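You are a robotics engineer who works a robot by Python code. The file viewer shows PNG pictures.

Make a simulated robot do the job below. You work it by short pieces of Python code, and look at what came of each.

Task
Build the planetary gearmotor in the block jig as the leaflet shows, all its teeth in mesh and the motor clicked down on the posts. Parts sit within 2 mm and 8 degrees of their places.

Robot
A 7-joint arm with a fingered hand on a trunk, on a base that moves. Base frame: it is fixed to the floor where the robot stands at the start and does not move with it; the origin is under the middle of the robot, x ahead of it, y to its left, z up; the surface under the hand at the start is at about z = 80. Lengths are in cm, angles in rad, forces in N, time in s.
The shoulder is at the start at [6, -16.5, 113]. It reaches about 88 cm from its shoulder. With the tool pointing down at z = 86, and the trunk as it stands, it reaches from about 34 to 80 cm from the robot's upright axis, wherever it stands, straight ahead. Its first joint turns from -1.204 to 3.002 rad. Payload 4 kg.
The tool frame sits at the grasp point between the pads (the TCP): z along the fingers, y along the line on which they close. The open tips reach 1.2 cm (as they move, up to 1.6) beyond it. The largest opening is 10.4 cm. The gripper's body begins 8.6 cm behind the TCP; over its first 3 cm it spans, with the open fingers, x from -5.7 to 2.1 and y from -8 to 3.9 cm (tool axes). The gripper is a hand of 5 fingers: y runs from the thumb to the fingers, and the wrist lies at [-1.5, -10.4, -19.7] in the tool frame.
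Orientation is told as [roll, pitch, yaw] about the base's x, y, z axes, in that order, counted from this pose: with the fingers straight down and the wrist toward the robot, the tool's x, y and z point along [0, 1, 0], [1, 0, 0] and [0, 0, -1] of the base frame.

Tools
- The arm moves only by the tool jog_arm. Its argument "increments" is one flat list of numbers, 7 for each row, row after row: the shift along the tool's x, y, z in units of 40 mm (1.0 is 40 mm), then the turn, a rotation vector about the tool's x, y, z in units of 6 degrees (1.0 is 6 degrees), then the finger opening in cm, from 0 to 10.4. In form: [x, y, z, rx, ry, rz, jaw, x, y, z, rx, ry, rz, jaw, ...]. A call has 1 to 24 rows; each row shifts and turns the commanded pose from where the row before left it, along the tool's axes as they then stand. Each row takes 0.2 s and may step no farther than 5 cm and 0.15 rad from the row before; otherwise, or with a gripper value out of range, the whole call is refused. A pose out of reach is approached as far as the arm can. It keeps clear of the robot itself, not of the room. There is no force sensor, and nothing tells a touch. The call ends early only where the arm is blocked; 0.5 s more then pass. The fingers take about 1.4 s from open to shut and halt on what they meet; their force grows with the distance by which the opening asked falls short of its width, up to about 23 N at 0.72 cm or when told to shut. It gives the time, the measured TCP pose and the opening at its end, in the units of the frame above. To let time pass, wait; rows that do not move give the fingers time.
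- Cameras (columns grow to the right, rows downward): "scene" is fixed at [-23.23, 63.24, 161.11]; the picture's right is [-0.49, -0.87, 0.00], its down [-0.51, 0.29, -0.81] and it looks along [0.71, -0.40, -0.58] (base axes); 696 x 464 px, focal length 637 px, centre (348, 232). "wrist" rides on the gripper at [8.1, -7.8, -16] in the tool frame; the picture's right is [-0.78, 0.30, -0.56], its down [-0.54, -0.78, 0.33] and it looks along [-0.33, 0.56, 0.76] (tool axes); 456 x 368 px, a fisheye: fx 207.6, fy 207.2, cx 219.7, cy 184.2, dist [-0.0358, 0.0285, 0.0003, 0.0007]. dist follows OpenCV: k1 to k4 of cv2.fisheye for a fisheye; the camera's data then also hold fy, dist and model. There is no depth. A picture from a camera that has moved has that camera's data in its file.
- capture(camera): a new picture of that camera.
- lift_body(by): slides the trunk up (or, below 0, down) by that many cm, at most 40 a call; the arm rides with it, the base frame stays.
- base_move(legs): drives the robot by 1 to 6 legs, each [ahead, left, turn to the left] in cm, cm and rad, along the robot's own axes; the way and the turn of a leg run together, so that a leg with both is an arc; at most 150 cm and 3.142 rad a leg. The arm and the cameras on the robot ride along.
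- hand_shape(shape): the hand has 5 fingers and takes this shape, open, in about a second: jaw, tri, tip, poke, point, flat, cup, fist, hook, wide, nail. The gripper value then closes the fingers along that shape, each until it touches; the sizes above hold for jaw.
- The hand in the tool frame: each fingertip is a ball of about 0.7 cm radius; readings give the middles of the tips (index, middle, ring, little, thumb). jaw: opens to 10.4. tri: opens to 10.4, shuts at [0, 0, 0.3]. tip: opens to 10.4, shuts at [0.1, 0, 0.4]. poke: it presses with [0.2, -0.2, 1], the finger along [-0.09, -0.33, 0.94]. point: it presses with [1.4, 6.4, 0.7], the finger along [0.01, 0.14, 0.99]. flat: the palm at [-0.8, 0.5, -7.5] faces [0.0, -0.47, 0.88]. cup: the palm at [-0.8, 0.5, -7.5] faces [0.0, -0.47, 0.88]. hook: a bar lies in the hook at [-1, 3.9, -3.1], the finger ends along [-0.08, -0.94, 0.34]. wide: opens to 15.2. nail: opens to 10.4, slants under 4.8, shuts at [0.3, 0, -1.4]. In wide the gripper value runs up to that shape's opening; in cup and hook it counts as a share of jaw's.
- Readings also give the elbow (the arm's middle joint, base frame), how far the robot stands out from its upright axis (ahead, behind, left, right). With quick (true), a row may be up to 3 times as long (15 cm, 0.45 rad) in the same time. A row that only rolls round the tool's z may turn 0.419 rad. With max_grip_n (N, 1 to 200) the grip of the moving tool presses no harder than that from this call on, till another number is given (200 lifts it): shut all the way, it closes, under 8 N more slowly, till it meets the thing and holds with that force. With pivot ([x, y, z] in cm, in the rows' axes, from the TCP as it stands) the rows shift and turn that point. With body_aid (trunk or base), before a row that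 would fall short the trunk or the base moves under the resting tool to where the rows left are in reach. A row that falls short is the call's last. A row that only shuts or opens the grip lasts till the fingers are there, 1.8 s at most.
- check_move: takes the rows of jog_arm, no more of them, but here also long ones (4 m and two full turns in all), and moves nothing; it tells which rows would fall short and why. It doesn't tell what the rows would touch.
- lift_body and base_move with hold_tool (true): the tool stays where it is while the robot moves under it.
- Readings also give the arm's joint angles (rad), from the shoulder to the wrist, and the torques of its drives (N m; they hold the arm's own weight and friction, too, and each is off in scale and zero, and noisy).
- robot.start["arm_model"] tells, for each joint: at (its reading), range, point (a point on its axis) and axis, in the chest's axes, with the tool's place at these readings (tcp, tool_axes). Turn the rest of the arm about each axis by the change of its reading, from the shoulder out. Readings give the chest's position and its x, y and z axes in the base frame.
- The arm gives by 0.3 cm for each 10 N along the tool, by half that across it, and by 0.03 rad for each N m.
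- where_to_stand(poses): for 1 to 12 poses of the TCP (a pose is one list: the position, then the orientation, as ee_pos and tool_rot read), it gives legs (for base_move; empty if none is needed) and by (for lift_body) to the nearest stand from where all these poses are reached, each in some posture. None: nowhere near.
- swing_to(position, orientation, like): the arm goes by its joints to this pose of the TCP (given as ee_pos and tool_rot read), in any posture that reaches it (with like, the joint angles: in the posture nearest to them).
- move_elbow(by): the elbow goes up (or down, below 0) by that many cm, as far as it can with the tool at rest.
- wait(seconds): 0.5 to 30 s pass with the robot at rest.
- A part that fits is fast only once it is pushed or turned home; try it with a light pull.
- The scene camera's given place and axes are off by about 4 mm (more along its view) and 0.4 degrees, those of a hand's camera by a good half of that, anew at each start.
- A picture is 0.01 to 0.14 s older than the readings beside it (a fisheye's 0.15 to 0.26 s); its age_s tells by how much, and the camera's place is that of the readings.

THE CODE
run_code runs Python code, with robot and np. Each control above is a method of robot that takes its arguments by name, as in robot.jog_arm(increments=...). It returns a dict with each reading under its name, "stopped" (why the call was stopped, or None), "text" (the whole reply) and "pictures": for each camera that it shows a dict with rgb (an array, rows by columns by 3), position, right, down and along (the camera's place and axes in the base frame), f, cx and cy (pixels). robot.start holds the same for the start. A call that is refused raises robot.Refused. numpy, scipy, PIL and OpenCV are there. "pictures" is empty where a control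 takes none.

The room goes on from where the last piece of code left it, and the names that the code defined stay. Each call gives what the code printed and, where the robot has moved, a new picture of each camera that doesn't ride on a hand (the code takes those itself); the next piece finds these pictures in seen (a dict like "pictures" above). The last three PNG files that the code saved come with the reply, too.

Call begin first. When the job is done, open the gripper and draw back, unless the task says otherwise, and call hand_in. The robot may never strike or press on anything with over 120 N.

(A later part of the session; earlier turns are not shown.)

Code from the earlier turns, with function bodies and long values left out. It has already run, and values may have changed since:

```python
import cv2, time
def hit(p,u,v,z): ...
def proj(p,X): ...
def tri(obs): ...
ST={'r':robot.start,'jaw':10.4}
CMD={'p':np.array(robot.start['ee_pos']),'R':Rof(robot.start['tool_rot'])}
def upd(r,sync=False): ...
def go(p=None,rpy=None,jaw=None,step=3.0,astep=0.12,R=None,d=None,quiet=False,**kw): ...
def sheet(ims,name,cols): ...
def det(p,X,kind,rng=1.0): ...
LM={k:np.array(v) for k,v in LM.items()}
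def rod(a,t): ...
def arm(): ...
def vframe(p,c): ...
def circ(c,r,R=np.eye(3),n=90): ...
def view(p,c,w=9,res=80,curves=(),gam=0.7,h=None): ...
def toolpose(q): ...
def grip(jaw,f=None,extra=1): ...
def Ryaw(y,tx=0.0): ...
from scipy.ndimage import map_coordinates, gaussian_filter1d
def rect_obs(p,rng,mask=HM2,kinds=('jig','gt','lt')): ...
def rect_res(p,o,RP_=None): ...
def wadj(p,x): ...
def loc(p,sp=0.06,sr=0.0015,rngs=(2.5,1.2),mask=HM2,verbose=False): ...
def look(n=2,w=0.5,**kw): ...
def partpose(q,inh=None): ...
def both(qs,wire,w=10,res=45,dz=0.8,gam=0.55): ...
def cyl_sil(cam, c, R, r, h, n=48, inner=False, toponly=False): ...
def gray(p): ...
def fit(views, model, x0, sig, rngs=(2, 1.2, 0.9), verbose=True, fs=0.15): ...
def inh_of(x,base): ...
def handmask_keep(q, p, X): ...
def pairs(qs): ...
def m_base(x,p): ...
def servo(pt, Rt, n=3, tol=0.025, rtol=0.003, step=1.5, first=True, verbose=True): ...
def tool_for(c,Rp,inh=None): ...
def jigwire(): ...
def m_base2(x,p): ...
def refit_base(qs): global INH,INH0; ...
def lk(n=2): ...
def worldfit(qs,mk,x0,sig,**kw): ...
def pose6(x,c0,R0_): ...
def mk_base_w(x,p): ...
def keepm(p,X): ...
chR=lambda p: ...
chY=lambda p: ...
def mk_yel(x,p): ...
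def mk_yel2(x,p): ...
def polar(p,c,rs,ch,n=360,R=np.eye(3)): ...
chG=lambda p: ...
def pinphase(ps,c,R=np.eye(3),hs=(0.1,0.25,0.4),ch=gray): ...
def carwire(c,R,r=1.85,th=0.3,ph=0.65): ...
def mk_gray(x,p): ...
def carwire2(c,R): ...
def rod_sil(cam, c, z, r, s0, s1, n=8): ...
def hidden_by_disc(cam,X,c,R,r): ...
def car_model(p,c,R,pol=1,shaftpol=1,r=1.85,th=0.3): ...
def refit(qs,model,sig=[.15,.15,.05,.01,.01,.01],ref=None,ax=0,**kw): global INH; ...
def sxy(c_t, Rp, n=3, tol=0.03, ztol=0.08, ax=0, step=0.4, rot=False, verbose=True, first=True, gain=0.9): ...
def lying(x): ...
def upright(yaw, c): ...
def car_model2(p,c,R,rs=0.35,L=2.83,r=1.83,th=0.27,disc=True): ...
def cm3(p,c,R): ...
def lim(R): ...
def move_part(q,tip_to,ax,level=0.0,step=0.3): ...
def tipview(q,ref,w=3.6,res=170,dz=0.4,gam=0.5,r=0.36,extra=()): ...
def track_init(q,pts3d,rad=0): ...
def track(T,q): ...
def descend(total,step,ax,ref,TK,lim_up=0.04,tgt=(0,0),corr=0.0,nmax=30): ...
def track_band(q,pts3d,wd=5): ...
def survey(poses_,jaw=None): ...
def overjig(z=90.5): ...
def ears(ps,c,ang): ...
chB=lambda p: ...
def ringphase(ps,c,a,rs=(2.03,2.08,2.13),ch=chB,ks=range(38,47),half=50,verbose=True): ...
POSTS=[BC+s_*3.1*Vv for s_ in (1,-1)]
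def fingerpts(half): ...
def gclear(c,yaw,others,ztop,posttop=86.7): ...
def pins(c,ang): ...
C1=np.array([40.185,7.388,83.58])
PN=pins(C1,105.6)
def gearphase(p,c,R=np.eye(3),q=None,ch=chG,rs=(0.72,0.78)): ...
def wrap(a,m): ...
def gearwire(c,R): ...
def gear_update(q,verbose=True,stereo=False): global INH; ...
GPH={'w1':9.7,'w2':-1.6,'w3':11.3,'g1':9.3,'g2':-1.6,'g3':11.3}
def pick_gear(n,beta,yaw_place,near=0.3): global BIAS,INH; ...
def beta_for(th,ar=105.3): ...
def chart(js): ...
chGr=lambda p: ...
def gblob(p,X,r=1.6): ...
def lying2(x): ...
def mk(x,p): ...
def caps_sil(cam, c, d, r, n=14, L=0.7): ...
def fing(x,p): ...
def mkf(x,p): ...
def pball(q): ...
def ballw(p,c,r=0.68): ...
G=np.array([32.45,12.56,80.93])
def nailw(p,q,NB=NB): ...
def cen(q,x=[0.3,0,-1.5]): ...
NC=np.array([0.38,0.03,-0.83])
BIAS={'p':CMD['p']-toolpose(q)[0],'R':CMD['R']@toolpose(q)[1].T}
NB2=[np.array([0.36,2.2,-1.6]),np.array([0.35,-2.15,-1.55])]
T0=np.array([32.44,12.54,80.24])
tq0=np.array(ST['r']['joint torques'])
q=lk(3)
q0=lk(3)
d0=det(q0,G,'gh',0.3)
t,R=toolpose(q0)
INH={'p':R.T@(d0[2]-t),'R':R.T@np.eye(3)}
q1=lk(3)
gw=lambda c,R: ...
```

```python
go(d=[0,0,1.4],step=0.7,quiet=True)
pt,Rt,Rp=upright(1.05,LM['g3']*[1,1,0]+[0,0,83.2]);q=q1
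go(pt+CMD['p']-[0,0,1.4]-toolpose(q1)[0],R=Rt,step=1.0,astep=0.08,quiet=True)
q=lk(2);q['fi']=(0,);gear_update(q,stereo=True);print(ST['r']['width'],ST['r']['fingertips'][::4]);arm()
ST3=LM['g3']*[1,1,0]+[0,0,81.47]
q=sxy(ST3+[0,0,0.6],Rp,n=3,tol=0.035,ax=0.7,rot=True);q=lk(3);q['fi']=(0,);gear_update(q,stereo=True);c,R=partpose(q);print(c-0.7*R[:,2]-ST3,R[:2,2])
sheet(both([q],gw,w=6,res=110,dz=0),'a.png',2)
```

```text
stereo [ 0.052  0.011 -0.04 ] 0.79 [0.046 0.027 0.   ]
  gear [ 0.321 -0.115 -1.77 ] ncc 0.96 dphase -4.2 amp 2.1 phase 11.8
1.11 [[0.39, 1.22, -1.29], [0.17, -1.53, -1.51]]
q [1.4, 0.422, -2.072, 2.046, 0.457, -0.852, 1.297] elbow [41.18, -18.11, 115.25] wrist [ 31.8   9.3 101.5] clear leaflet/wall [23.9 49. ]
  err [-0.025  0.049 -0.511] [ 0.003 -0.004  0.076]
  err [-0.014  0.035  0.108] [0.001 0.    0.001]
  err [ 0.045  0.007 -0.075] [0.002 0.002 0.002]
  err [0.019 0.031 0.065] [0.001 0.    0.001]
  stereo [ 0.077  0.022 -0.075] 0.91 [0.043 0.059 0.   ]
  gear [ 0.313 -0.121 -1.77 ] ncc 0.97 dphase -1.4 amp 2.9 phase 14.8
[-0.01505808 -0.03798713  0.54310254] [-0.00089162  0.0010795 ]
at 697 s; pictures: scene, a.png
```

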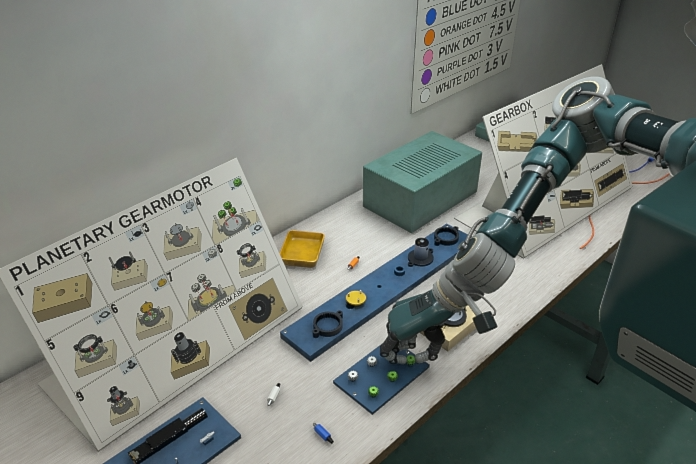

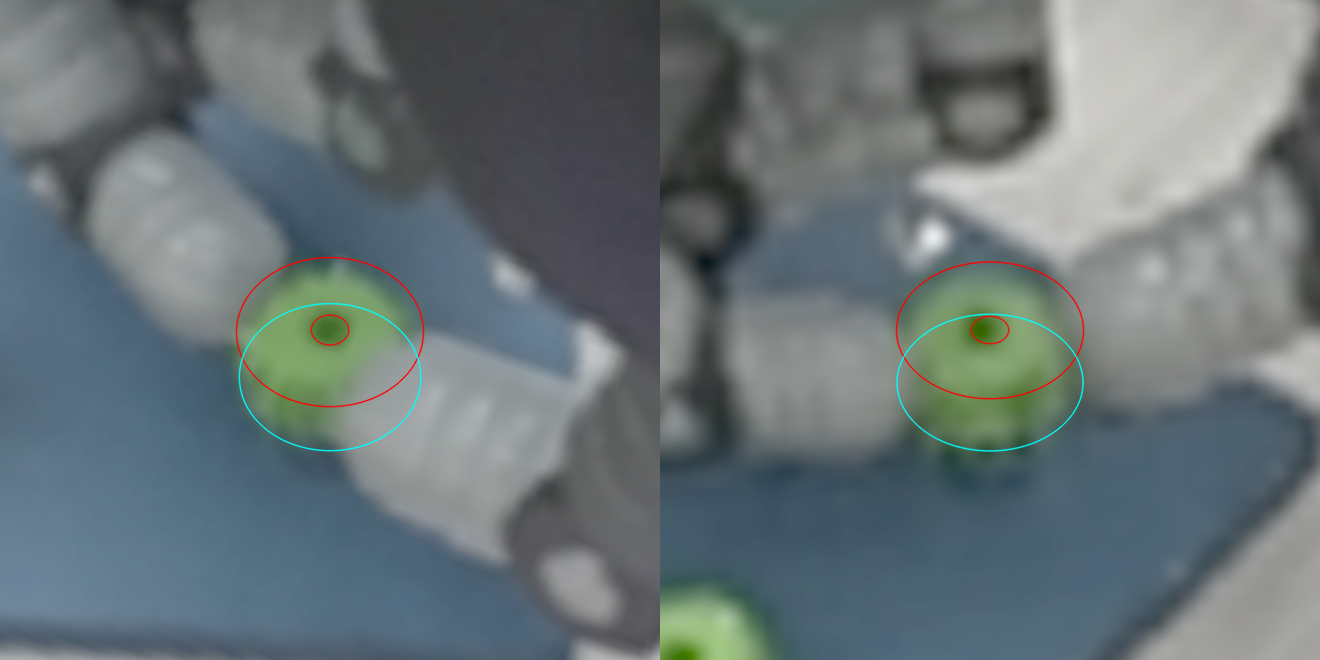

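```python
for n in ('g1','g2'): 
    d=det(q['S'],LM[n],'gh',0.3);print(n,(d[2]-LM[n]).round(3),d[1]);d=det(q,LM[n],'gh',0.3);print(n,'wrist',None if d is None else (d[2]-LM[n]).round(3))
def gstereo(q,w=1.0,kind='gh'):
    global INH
    c,R=partpose(q);d=det(q,c,kind,0.35);ds=det(q['S'],d[2],kind,0.35);t,Rt=toolpose(q)
    if ds is None or ds[1]<0.7: print('no stereo');c2=d[2]
    else:
        X=tri([(q,*d[0]),(q['S'],*ds[0])])[0];z=c[2]+w*(X[2]-c[2]);c2=hit(q,*d[0],z);print('  stereo z',round(X[2]-c[2],3),'res',(X-hit(q,*d[0],X[2])).round(3),round(float(ds[1]),2))
    INH={'p':Rt.T@(c2-t),'R':INH['R']};print('  inh',INH['p'].round(3));return c2
gstereo(q,0.6)
def gdesc(ref,zend,step=0.12,th=0.7,lim=0.06,nmax=12,kind='gh',corr=0.7):
    q=look(1,0.3);t0,R0=toolpose(q);c,R=partpose(q);u0=det(q,c,kind,0.35)[0];a,ex,ey=vframe(q,c)
    J=np.array([proj(q,c+0.1*ex)-proj(q,c),proj(q,c+0.1*ey)-proj(q,c)]).T/0.1;L=[]
    for i in range(nmax):
        c,R=partpose(q);tip=c-th*R[:,2]-ref;d=det(q,c,kind,0.45);s=np.linalg.solve(J,d[0]-u0) if d else np.array([9,-9]);L.append(q)
        print('tip',tip.round(3),'slip(r,d)',s.round(3),'ncc',d and round(float(d[1]),2),'cmdz',round(CMD['p'][2]-toolpose(q)[0][2],2),ST['r']['joint torques'])
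        if np.abs(s).max()>lim: print('STOP');break
        if tip[2]<zend+0.03: break
        go(d=[-tip[0]*corr,-tip[1]*corr,-min(step,tip[2]-zend+0.01)],quiet=True);q=look(1,0.5)
    return L
L=gdesc(ST3,0.05)
q=lk(3);q['fi']=(0,);sheet(both([q],gw,w=6,res=110,dz=0),'a.png',2)
```

```text
g1 [-0.     0.018  0.   ] 0.9740104
g1 wrist [-0.033 -0.018  0.   ]
g2 [-0.003 -0.002  0.   ] 0.9741257
g2 wrist [-0.024 -0.012  0.   ]
  stereo z -0.076 res [0.023 0.003 0.   ] 0.91
  inh [ 0.288 -0.097 -1.724]
Traceback (most recent call last):
  File "code116", line 21, in <module>
    L=gdesc(ST3,0.05)
  File "code116", line 12, in gdesc
    q=look(1,0.3);t0,R0=toolpose(q);c,R=partpose(q);u0=det(q,c,kind,0.35)[0];a,ex,ey=vframe(q,c)
  File "code44", line 21, in look
    if w: upd(robot.wait(seconds=w))
              ~~~~~~~~~~^^^^^^^^^^^
Refused: 0.3 is not a number from 0.5 to 30
at 697 s; pictures: none, as the robot has not moved
```

```python
def gdesc(ref,zend,step=0.12,th=0.7,lim=0.06,nmax=12,kind='gh',corr=0.7):
    q=look(1,0);t0,R0=toolpose(q);c,R=partpose(q);u0=det(q,c,kind,0.35)[0];a,ex,ey=vframe(q,c)
    J=np.array([proj(q,c+0.1*ex)-proj(q,c),proj(q,c+0.1*ey)-proj(q,c)]).T/0.1;L=[]
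    for i in range(nmax):
        c,R=partpose(q);tip=c-th*R[:,2]-ref;d=det(q,c,kind,0.45);s=np.linalg.solve(J,d[0]-u0) if d else np.array([9,-9]);L.append(q)
        print('tip',tip.round(3),'slip(r,d)',s.round(3),'ncc',d and round(float(d[1]),2),'cmdz',round(CMD['p'][2]-toolpose(q)[0][2],2),ST['r']['joint torques'])
        if np.abs(s).max()>lim: print('STOP');break
        if tip[2]<zend+0.03: break
        go(d=[-tip[0]*corr,-tip[1]*corr,-min(step,tip[2]-zend+0.01)],quiet=True);q=look(1,0.5)
    return L
L=gdesc(ST3,0.05)
q=lk(3);q['fi']=(0,);sheet(both([q],gw,w=6,res=110,dz=0),'a.png',2)
```

```text
tip [ 0.017 -0.025  0.499] slip(r,d) [-0.008 -0.013] ncc 0.96 cmdz 0.61 [12.55, 0.58, 5.22, 2.27, -0.58, 0.21, 0.08]
tip [ 0.029 -0.028  0.375] slip(r,d) [-0.007 -0.009] ncc 0.95 cmdz 0.61 [12.62, 1.02, 4.98, 2.19, -0.53, 0.09, 0.08]
tip [-0.021 -0.01   0.245] slip(r,d) [-0.005 -0.013] ncc 0.96 cmdz 0.62 [12.51, 0.23, 5.08, 2.43, -0.53, 0.17, 0.11]
tip [-0.02  -0.013  0.124] slip(r,d) [-0.008 -0.014] ncc 0.96 cmdz 0.62 [12.38, 0.91, 5.2, 2.06, -0.55, 0.2, 0.12]
tip [-0.044  0.04   0.08 ] slip(r,d) [ 0.011 -0.005] ncc 0.97 cmdz 0.58 [12.19, 1.04, 4.83, 2.21, -0.49, 0.15, 0.11]
at 701 s; pictures: scene, a.png
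```

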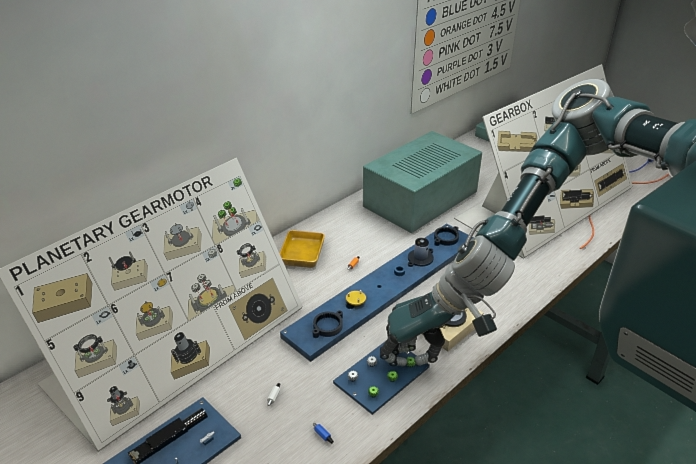

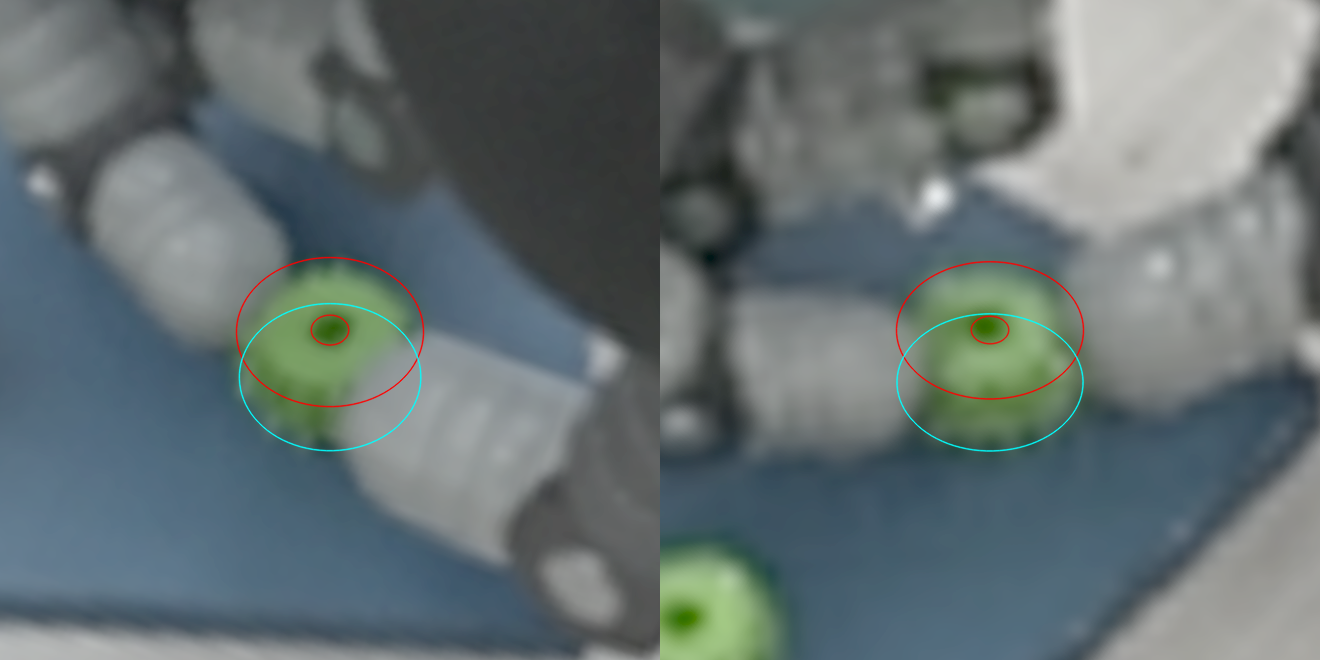

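```python
grip(2.6,None,2);go(d=[0,0,1.2],step=0.6,quiet=True);go(d=[0,0,6],quiet=True)
q=lk(3)
for p in (q,q['S']): d=det(p,LM['g3'],'gh',0.3);print(d and ((d[2]-LM['g3']).round(3),d[1]))
ims=[view(q,LM['g3'],5,90,gw(LM['g3'],np.eye(3)),gam=0.8),view(q['S'],LM['g3'],5,90,gw(LM['g3'],np.eye(3)),gam=0.8)]
sheet(ims,'a.png',2)
go([40,-4,86.5+4],R=Ryaw(0.85),quiet=True);go([41,-5,84.5],quiet=True)
upd(robot.hand_shape(shape='tri'));ST['jaw']=10.4
grip(1.2,5,4)
Q=[]
for yw in (0.85,0.1,1.5):
    go(R=Ryaw(yw),quiet=True);q=lk(4);Q.append(q)
ft=np.array(ST['r']['fingertips'])
TB=[ft[i]+[0.15,0,-0.2] for i in (0,1,4)];NR=(0.65,0.65,0.77)
sheet([view(q,cen(q,[0,0,-1]),8,75,nailw(q,q,TB),gam=0.6) for q in Q]+[view(q['S'],cen(q,[0,0,-1]),8,75,nailw(q['S'],q,TB),gam=0.6) for q in Q],'b.png',3)
```

```text
w 2.51 [[0.3, 2.01, -1.27], [-0.93, -0.41, -4.8], [-2.44, -0.78, -5.51], [-3.65, -0.89, -6.25], [0.22, -2.14, -1.58]] None
(array([-0.024,  0.048,  0.   ]), np.float32(0.97701114))
(array([0.015, 0.062, 0.   ]), np.float32(0.95338666))
w 1.05 [[0.91, 1.26, 0.4], [-0.82, 1.3, 0.32], [-2.44, -0.78, -5.51], [-3.64, -0.73, -6.09], [0.03, -1.37, 0.36]] None
at 719 s; pictures: scene, a.png, b.png
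```

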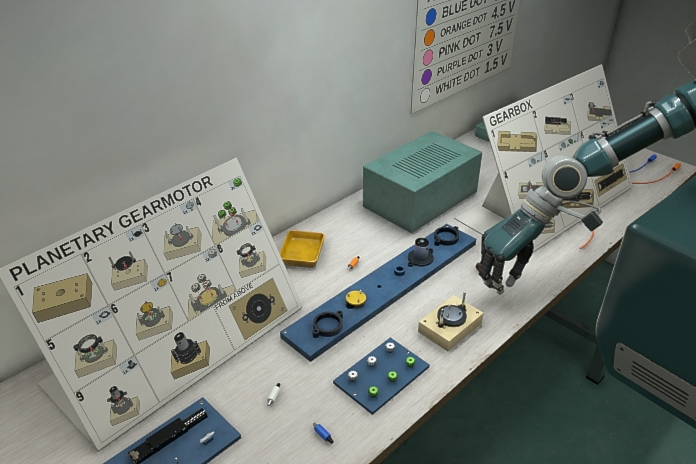

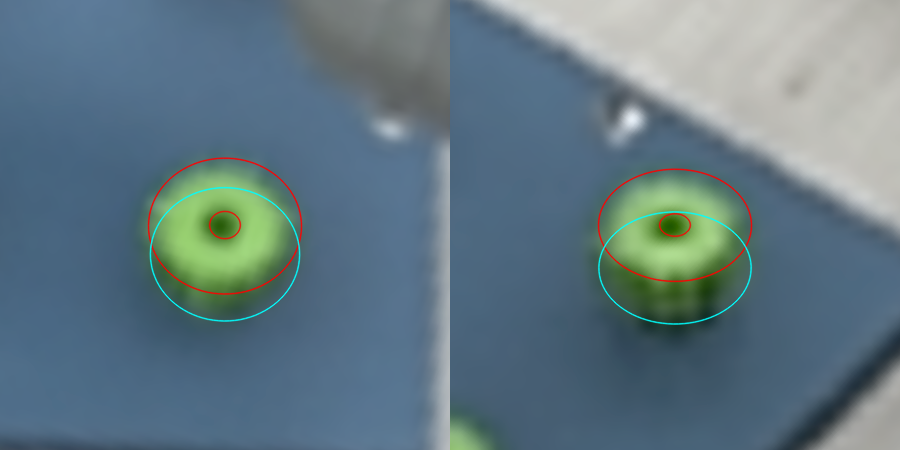

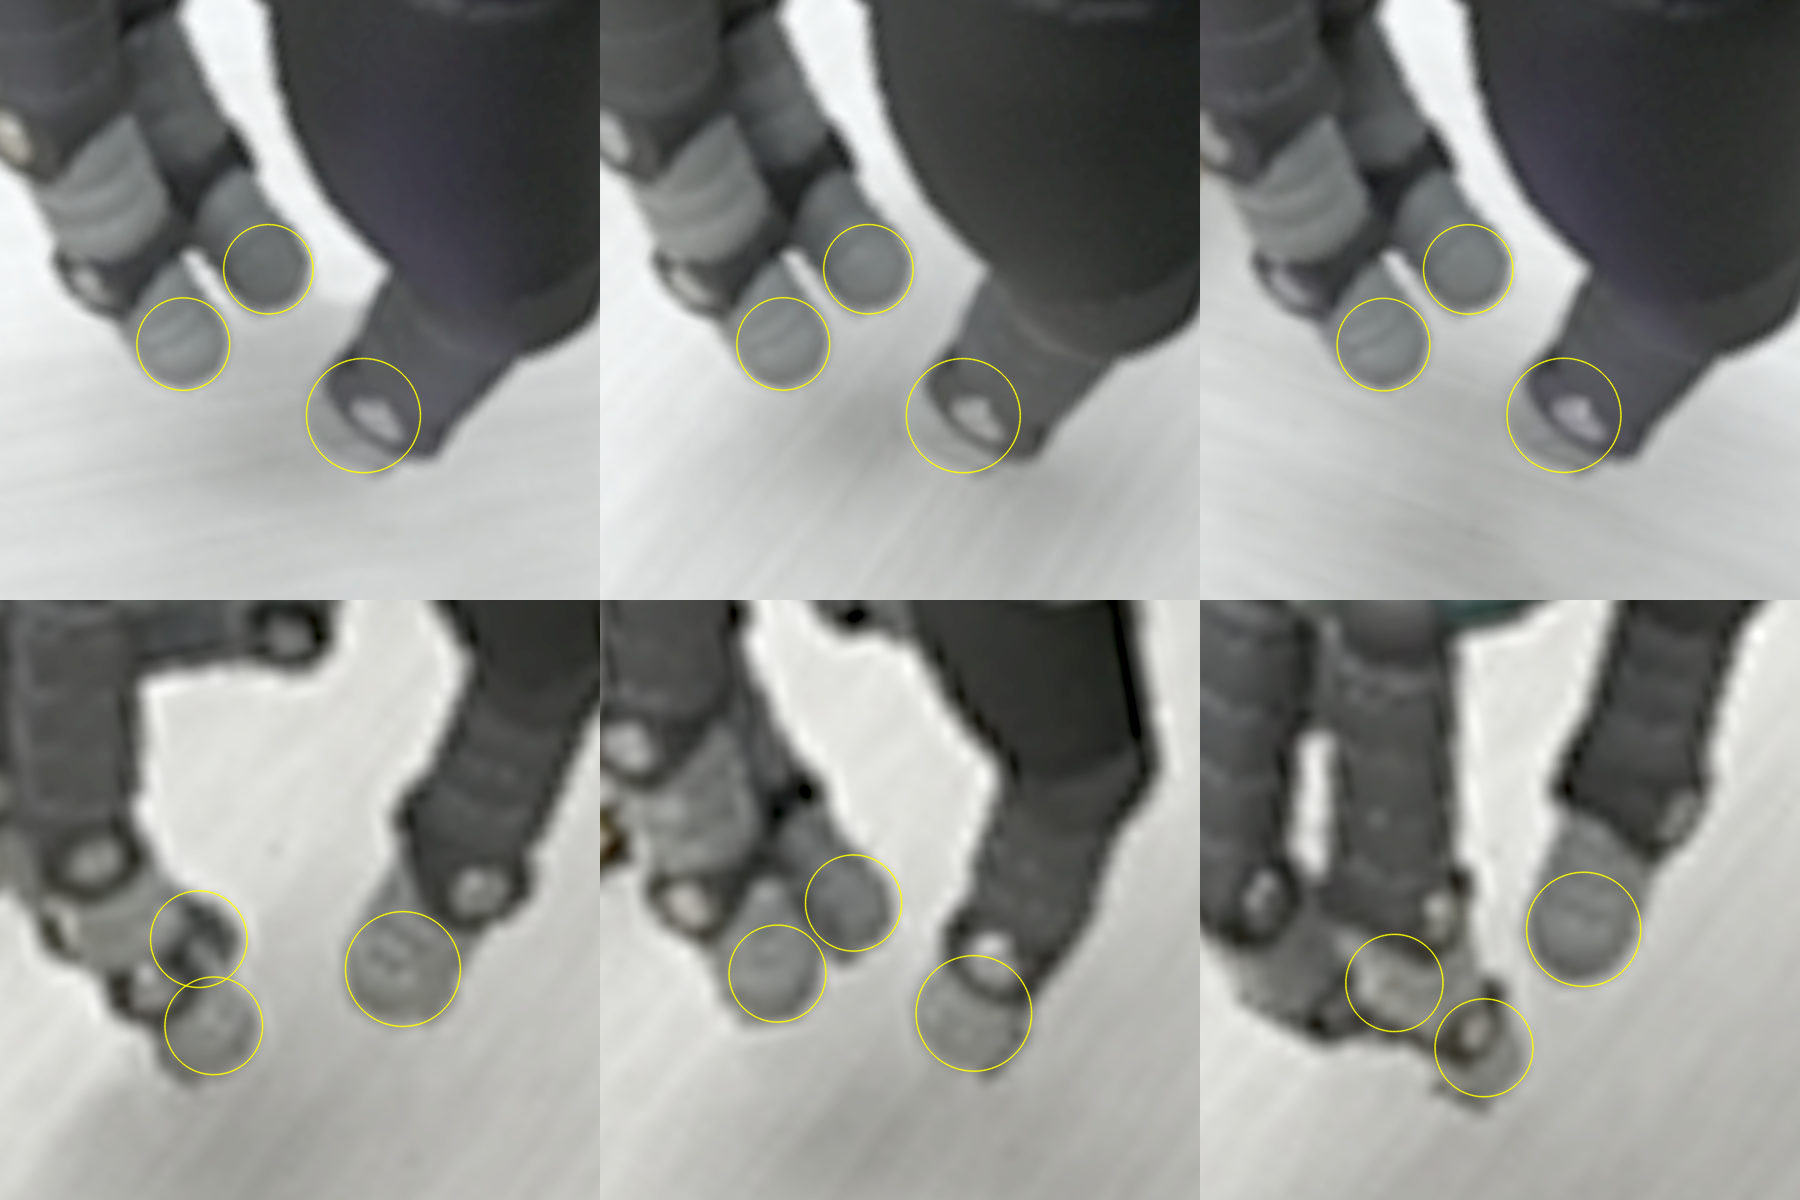

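```python
def tripts(op=0.0):
    # relative to the gear axis at ball-centre height; tool axes x,y, up
    o=[]
    for x in (0.865,-0.865):
        a=np.array([x,1.0+op,0]);b=a+[0,0.9,1.25];c=a+[0,1.5,3.9]
        o+=[(a+(b-a)*s,0.6) for s in np.linspace(0,1,5)]+[(b+(c-b)*s,0.7) for s in np.linspace(0,1,6)]+[(a+[0,0.45,-0.6],0.15)]
    a=np.array([0,-1.43-op,0]);b=a+[0,-1.05,2.3];c=b+[0,-1,3]
    o+=[(a+(b-a)*s,0.72+0.13*s) for s in np.linspace(0,1,7)]+[(b+(c-b)*s,1.0) for s in np.linspace(0,1,5)]+[(a+[0,-0.3,-0.75],0.15)]
    return o
def tclear(c,yaw,others,z0,hb=0.85,posttop=86.7,pinsO=()):
    ex=np.array([-np.sin(yaw),np.cos(yaw),0]);ey=np.array([np.cos(yaw),np.sin(yaw),0]);m=[9,9,9]
    for op in (0,0.45):
        for p,r in tripts(op):
            X=np.array([c[0],c[1],z0+hb])+p[0]*ex+p[1]*ey+[0,0,p[2]]
            for P in POSTS: m[0]=min(m[0],np.hypot(np.linalg.norm(X[:2]-P[:2]),max(0,X[2]-posttop))-r-0.25)
            for g in others: m[1]=min(m[1],np.hypot(max(0,np.linalg.norm(X[:2]-g[:2])-0.85),max(0,X[2]-z0-0.75))-r)
            for g in pinsO: m[2]=min(m[2],np.hypot(max(0,np.linalg.norm(X[:2]-g[:2])-0.15),max(0,X[2]-z0-0.75))-r)
    return m
print('yaw | per pin k: post, gear k+1, gear k+2, pin')
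for yw in np.arange(-1.0,2.01,0.1):
    s='%5.1f '%yw
    for k in range(3):
        a=tclear(PN[k],yw,[PN[(k+1)%3]],C1[2],pinsO=[PN[(k+1)%3],PN[(k+2)%3]]);b=tclear(PN[k],yw,[PN[(k+2)%3]],C1[2])
        s+='| %5.2f %5.2f %5.2f %5.2f '%(a[0],a[1],b[1],a[2])
    print(s)
```

```text
yaw | per pin k: post, gear k+1, gear k+2, pin
 -1.0 | -0.50 -0.50 -0.49  0.08 | -0.45 -0.04  0.16  0.66 | -0.19 -0.62  0.73 -0.20 
 -0.9 | -0.32 -0.42 -0.38  0.22 | -0.19 -0.15  0.30  0.55 | -0.14 -0.62  0.65 -0.33 
 -0.8 | -0.15 -0.28 -0.24  0.38 | -0.24 -0.24  0.44  0.45 |  0.01 -0.62  0.51 -0.39 
 -0.7 |  0.01 -0.20 -0.31  0.30 | -0.50 -0.35  0.58  0.33 |  0.22 -0.62  0.37 -0.37 
 -0.6 |  0.17 -0.09 -0.45  0.15 | -0.75 -0.47  0.72  0.18 |  0.47 -0.62  0.23 -0.27 
 -0.5 |  0.31  0.02 -0.50  0.03 | -0.89 -0.50  0.66  0.06 |  0.74 -0.62  0.08 -0.13 
 -0.4 |  0.45  0.14 -0.50 -0.06 | -0.64 -0.50  0.53 -0.04 |  0.97 -0.61 -0.10  0.04 
 -0.3 |  0.59  0.27 -0.50 -0.09 | -0.40 -0.50  0.40 -0.09 |  1.09 -0.46 -0.29  0.22 
 -0.2 |  0.72  0.40 -0.50 -0.09 | -0.19 -0.50  0.27 -0.09 |  1.22 -0.28 -0.47  0.22 
 -0.1 |  0.86  0.53 -0.50 -0.04 |  0.00 -0.50  0.14 -0.06 |  1.35 -0.10 -0.61  0.04 
 -0.0 |  0.87  0.67 -0.50  0.06 |  0.20 -0.50  0.02  0.03 |  1.48  0.09 -0.62 -0.13 
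  0.1 |  0.74  0.72 -0.47  0.19 |  0.40 -0.44 -0.10  0.15 |  1.62  0.23 -0.62 -0.28 
  0.2 |  0.62  0.58 -0.35  0.33 |  0.59 -0.31 -0.20  0.31 |  1.53  0.37 -0.62 -0.37 
  0.3 |  0.48  0.44 -0.24  0.45 |  0.70 -0.24 -0.28  0.38 |  1.38  0.52 -0.62 -0.39 
  0.4 |  0.35  0.29 -0.14  0.55 |  0.81 -0.39 -0.42  0.22 |  1.17  0.65 -0.62 -0.33 
  0.5 |  0.22  0.15 -0.03  0.66 |  0.92 -0.49 -0.50  0.08 |  0.94  0.72 -0.62 -0.20 
  0.6 |  0.09 -0.02  0.09  0.68 |  1.04 -0.50 -0.50 -0.03 |  0.70  0.59 -0.62 -0.04 
  0.7 | -0.04 -0.20  0.21  0.49 |  1.17 -0.50 -0.50 -0.08 |  0.46  0.46 -0.54  0.14 
  0.8 | -0.15 -0.38  0.34  0.31 |  0.93 -0.50 -0.50 -0.09 |  0.22  0.33 -0.37  0.32 
  0.9 | -0.26 -0.55  0.47  0.12 |  0.70 -0.50 -0.50 -0.08 | -0.03  0.20 -0.19  0.51 
  1.0 | -0.37 -0.62  0.60 -0.05 |  0.51 -0.50 -0.50 -0.02 | -0.28  0.08 -0.00  0.69 
  1.1 | -0.49 -0.62  0.73 -0.21 |  0.37 -0.50 -0.49  0.09 | -0.52 -0.04  0.16  0.65 
  1.2 | -0.63 -0.62  0.64 -0.33 |  0.31 -0.41 -0.38  0.23 | -0.76 -0.15  0.31  0.54 
  1.3 | -0.75 -0.62  0.50 -0.39 |  0.33 -0.28 -0.23  0.39 | -0.98 -0.25  0.45  0.44 
  1.4 | -0.74 -0.62  0.36 -0.37 |  0.43 -0.19 -0.32  0.29 | -1.03 -0.36  0.59  0.32 
  1.5 | -0.62 -0.62  0.22 -0.26 |  0.59 -0.09 -0.45  0.14 | -0.86 -0.48  0.73  0.18 
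  1.6 | -0.50 -0.62  0.07 -0.12 |  0.47  0.03 -0.50  0.02 | -0.63 -0.50  0.66  0.05 
  1.7 | -0.34 -0.60 -0.12  0.05 |  0.23  0.15 -0.50 -0.06 | -0.38 -0.50  0.52 -0.04 
  1.8 | -0.17 -0.45 -0.30  0.23 | -0.02  0.28 -0.50 -0.09 | -0.14 -0.50  0.39 -0.09 
  1.9 | -0.16 -0.27 -0.48  0.21 | -0.27  0.41 -0.50 -0.08 |  0.11 -0.50  0.26 -0.09 
  2.0 | -0.33 -0.09 -0.61  0.03 | -0.51  0.54 -0.50 -0.03 |  0.36 -0.50  0.13 -0.05
at 719 s; pictures: none, as the robot has not moved
```

```python
go([41,-3,90.5],R=Ryaw(0.6),quiet=True);go([38,14,90.5],quiet=True)
Q=survey([([38,17.5,86.5],0.3),([40,21,86.5],1.0),([36.5,17,86.5],-0.4),([39,26,86.5],1.2)],jaw=1.2)
def gphase_multi(ps,c,ch=chG,verbose=True):
    F=[]
    for p in ps:
        if not keepm(p,c[None])[0]: continue
        ph,a=gearphase(p,c,ch=ch);F.append(a*np.exp(15j*np.radians(ph)))
    F=np.array(F);m=F.mean()
    if verbose: print('   ',(np.degrees(np.angle(F))/15).round(1),np.abs(F).round(1),'->',round(np.degrees(np.angle(m))/15,1))
    return np.degrees(np.angle(m))/15
LMN={}
for n in ('g1','g2','g3'):
    ob=[]
    for p in Q:
        if not keepm(p,LM[n][None])[0]: continue
        d=det(p,LM[n],'gh',0.3)
        if d and d[1]>0.9: ob.append((p,*d[0]))
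    X=tri(ob)[0];LMN[n]=X;print(n,len(ob),(X-LM[n]).round(3),GPH.get(n));GPH[n+'_']=gphase_multi([o[0] for o in ob],X)
ims=[]
for n in ('g1','g2','g3'):
    ims+=[view(p,LMN[n],2.6,140,gearwire(LMN[n],rod([0,0,1],np.radians(GPH[n+'_']))),gam=1) for p in Q]
sheet(ims,'a.png',4)
```

```text
g1 4 [-0.001  0.01  -0.018] 9.3
    [9.3 8.8 9.2 8.4] [10.3  3.7 14.6  6.5] -> 9.0
g2 4 [ 0.002 -0.    -0.012] -1.6
    [-1.8 -1.7 -1.9 -2. ] [6.1 5.1 7.3 7.8] -> -1.9
g3 4 [ 0.005  0.037 -0.056] 11.3
    [11.4 11.4 11.  11.5] [5.  5.8 5.3 9.3] -> 11.3
at 734 s; pictures: scene, a.png
```

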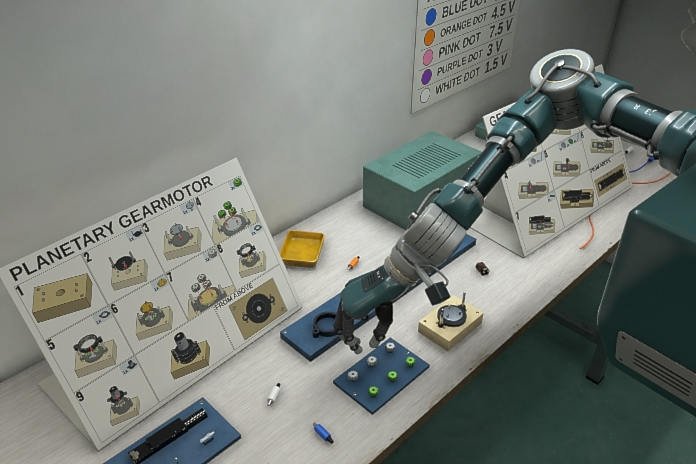

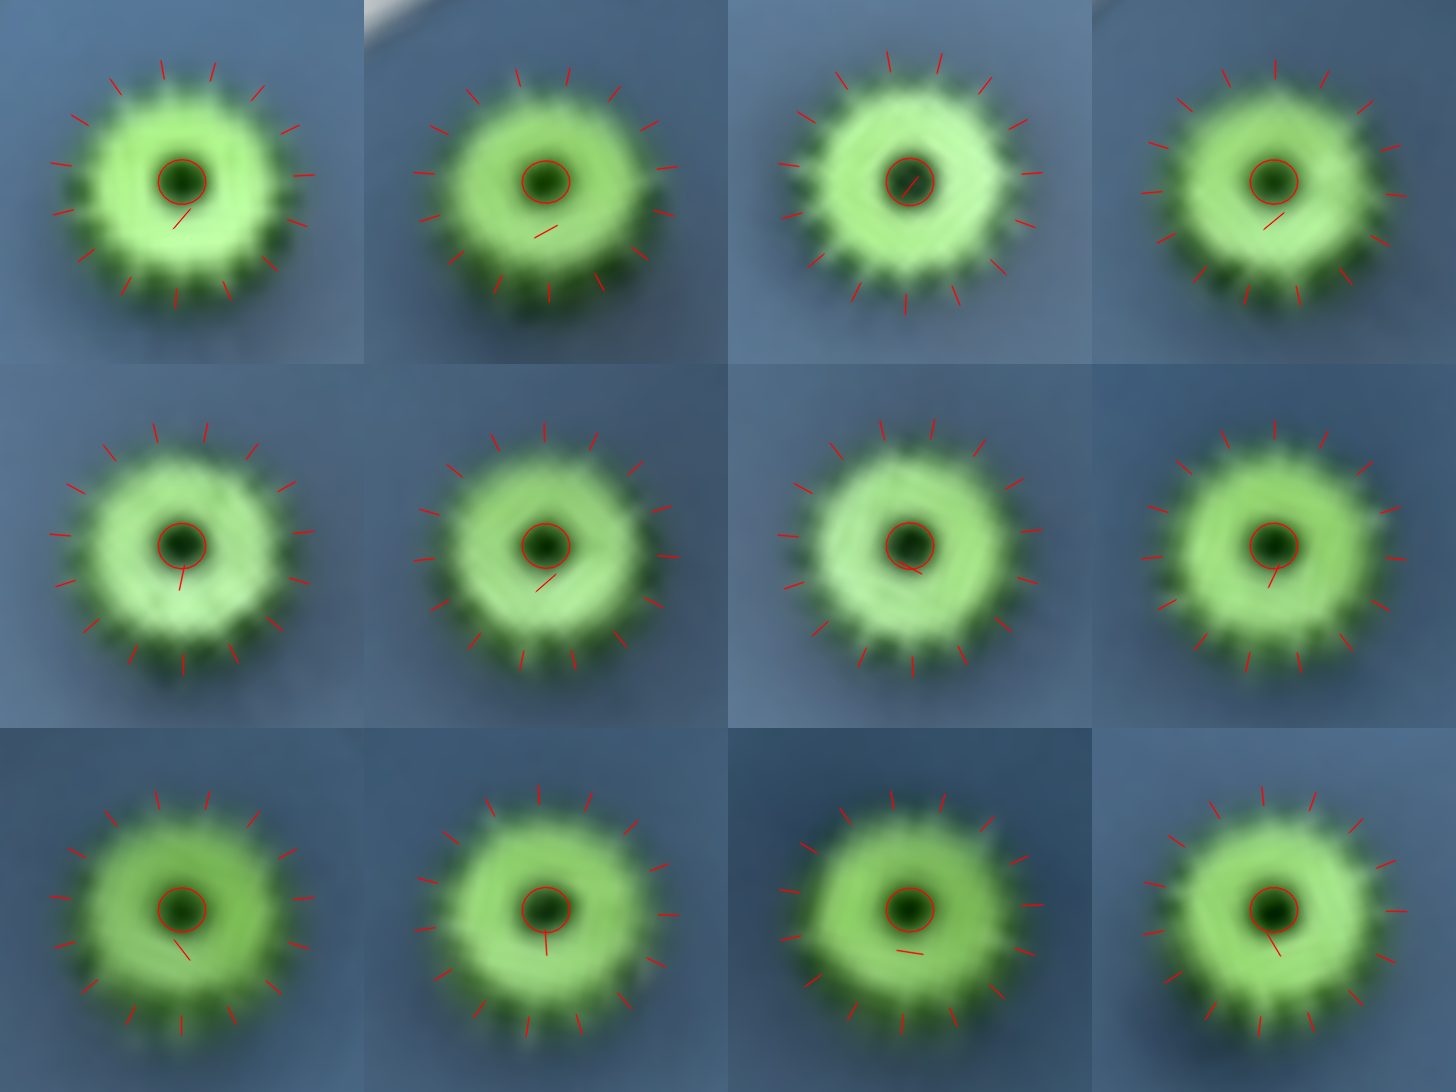

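```python
for n in ('g1','g2','g3'): LM[n]=np.r_[LMN[n][:2],82.21];GPH[n]=GPH[n+'_']
GC_T=np.array([0.19,0.17,0.16])   # gear axis at ball height, tool frame
def pre_pick(n,beta,yaw_place,near=None,depth=0.33):
    global BIAS
    near=yaw_place if near is None else near
    c=LM[n];dl=np.degrees(yaw_place-near);dl=dl+wrap(beta-GPH[n]-dl,24);yp=yaw_place-np.radians(dl);Rg=Ryaw(yp,0.0);print('pick yaw',round(yp,3))
    tp=c-[0,0,depth]-Rg@GC_T
    go([tp[0],tp[1],max(CMD['p'][2],86.5)],R=Rg,jaw=2.5,quiet=True)
    go(tp+[0,0,3.2],quiet=True);q=look(2);BIAS={'p':CMD['p']-toolpose(q)[0],'R':CMD['R']@toolpose(q)[1].T}
    q=servo(tp+[0,0,1.4],Rg,n=1,tol=0.07,rtol=0.02,verbose=False)
    q=servo(tp,Rg,n=4,tol=0.05,rtol=0.02,step=0.6)
    return tp,Rg
def triw(p,q):
    t,R=toolpose(q);ft=np.array(q['ft']);return [ballw(p,t+R@(ft[i]+[0.15,0,-0.2]),r) for i,r in ((0,.65),(1,.65),(4,.77))]
tp,Rg=pre_pick('g3',20.8,0.78)
grip(1.75,5,1)
q=lk(3);c=LM['g3']
sheet([view(p,c,6,110,triw(p,q)+gw(c,np.eye(3)),gam=0.7) for p in (q,q['S'])],'a.png',2);print(toolpose(q)[0]-tp)
```

```text
pick yaw 0.615
  err [-0.068 -0.051 -0.063] [-0.0006  0.0022 -0.0032]
  err [ 0.013  0.042 -0.01 ] [-0.0009  0.0028 -0.0034]
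w 1.63 [[0.88, 1.36, 0.45], [-0.93, 1.8, 0.29], [-2.52, -0.62, -6.21], [-3.62, -0.69, -6.66], [-0.05, -1.42, 0.27]] None
[-0.03863127 -0.04392668  0.0078814 ]
at 743 s; pictures: scene, a.png
```

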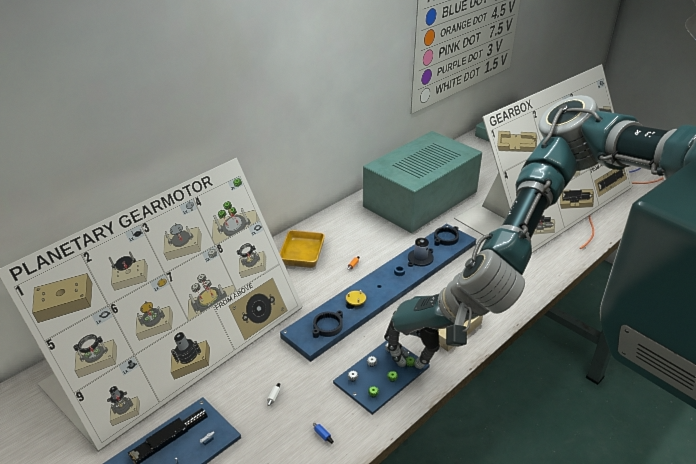

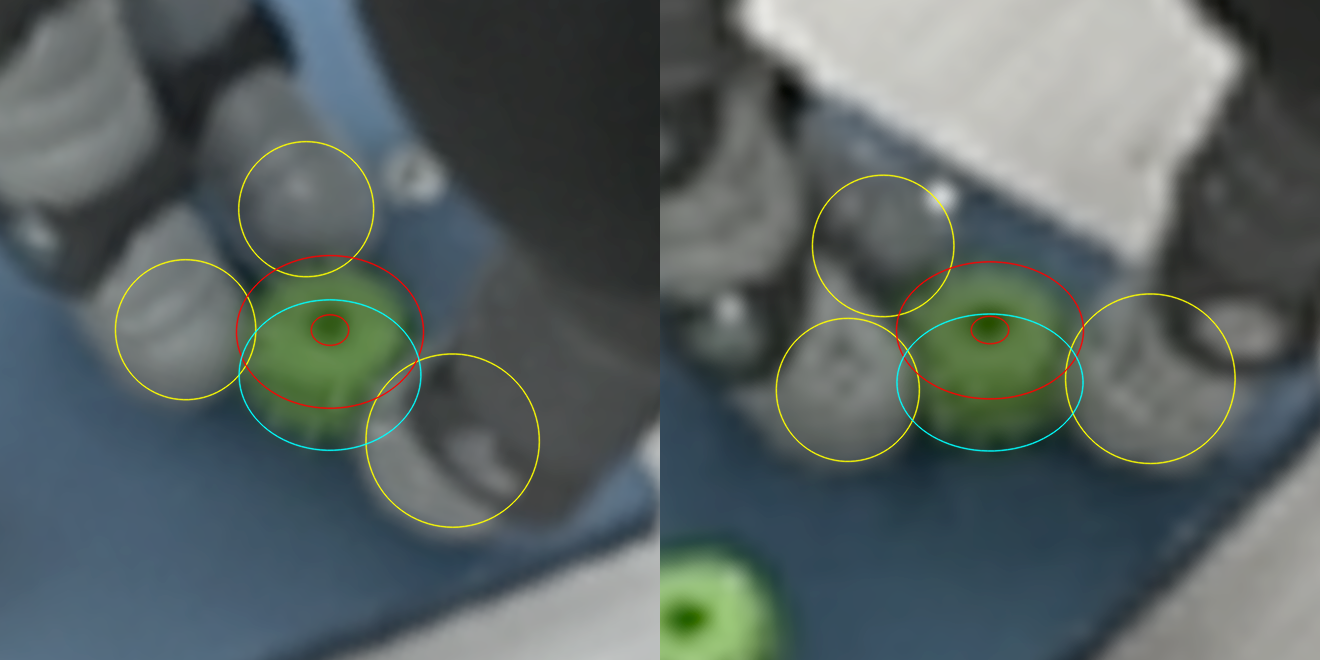

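```python
grip(0,5,3);q0=lk(4);c=LM['g3'];t,R=toolpose(q0)
INH={'p':R.T@(c-t),'R':R.T@rod([0,0,1],np.radians(GPH['g3']))};gear_update(q0,stereo=True)
go(d=[0,0,0.9],step=0.3,quiet=True);q1=lk(4);gear_update(q1,stereo=True);print(ST['r']['width'],ST['r']['fingertips'])
gw2=lambda c,R:gearwire(c,R)+[(circ(c-0.75*R[:,2],0.85,R),(0,255,255))]
sheet(both([q0,q1],gw2,w=4.5,res=130,dz=0,gam=0.7),'a.png',2)
```

```text
w 1.45 [[0.82, 1.33, 0.38], [-0.91, 1.48, 0.28], [-2.46, -0.63, -6.03], [-3.61, -0.68, -6.61], [-0.03, -1.24, 0.16]] None
  stereo [-0.022  0.006  0.051] 0.85 [ 0.029 -0.026  0.   ]
  gear [ 0.108  0.247 -0.165] ncc 0.92 dphase 5.2 amp 1.9 phase 16.6
  stereo [ 0.003 -0.    -0.003] 0.91 [0.001 0.001 0.   ]
  gear [ 0.098  0.239 -0.165] ncc 0.94 dphase 3.0 amp 0.9 phase 19.6
1.29 [[0.89, 1.24, 0.34], [-0.84, 1.47, 0.32], [-2.42, -0.6, -6.11], [-3.61, -0.72, -6.7], [-0.1, -1.29, 0.21]]
at 746 s; pictures: scene, a.png
```

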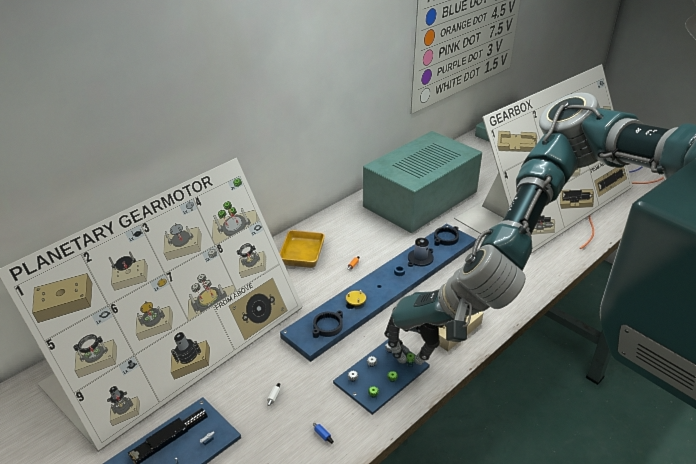

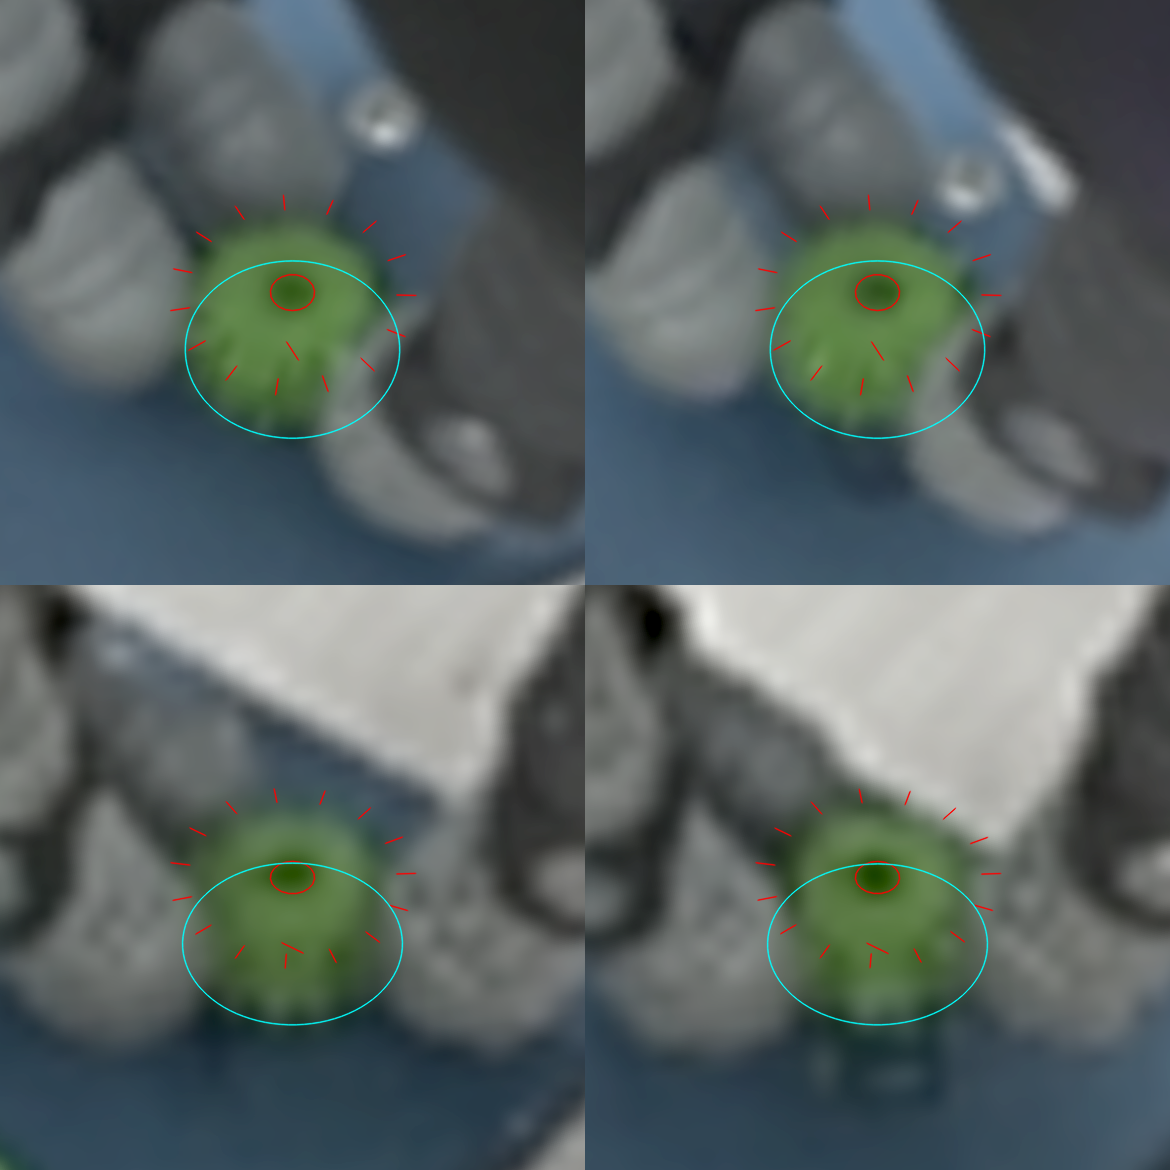

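```python
go(d=[0,0,1.5],step=0.7,quiet=True)
I_g=dict(INH);t,R=toolpose(q0);I_nom={'p':INH['p'],'R':R.T@rod([0,0,1],np.radians(GPH['g3']))};INH=dict(I_nom)
Q=[]
for pp,yw in (([38.5,16.5,84.5],0.8),([38.5,16.5,84.5],1.3)):
    go(pp,R=Ryaw(yw),step=1.2,astep=0.08,quiet=True);q=lk(8);Q.append(q);gstereo(q,0.3)
def gpolar(q,ch=chG,rs=np.arange(0.5,1.0,0.02)):
    c,R=partpose(q);return np.array([polar(q,c,[r],ch,360,R)[0] for r in rs])
ims=[]
for q in Q:
    a=gpolar(q,gray);a=a-gaussian_filter1d(a,10,axis=1,mode='wrap');a=cv2.resize((128+a*9).clip(0,255).astype(np.uint8),(1800,200),interpolation=cv2.INTER_CUBIC);a=np.dstack([a]*3)
    for k in range(15): cv2.line(a,(k*120+2,0),(k*120+2,25),(255,0,0),2);cv2.line(a,(k*120+2,175),(k*120+2,200),(255,0,0),2)
    ims.append(a)
sheet(ims,'b.png',1)
sheet(both(Q,gw2,w=3.5,res=160,dz=0,gam=0.7),'a.png',2);print(ST['r']['width'])
```

```text
stereo z -0.005 res [0.025 0.003 0.   ] 0.82
  inh [ 0.101  0.234 -0.163]
  stereo z 0.021 res [0.023 0.007 0.   ] 0.9
  inh [ 0.114  0.251 -0.169]
1.24
at 751 s; pictures: scene, b.png, a.png
```

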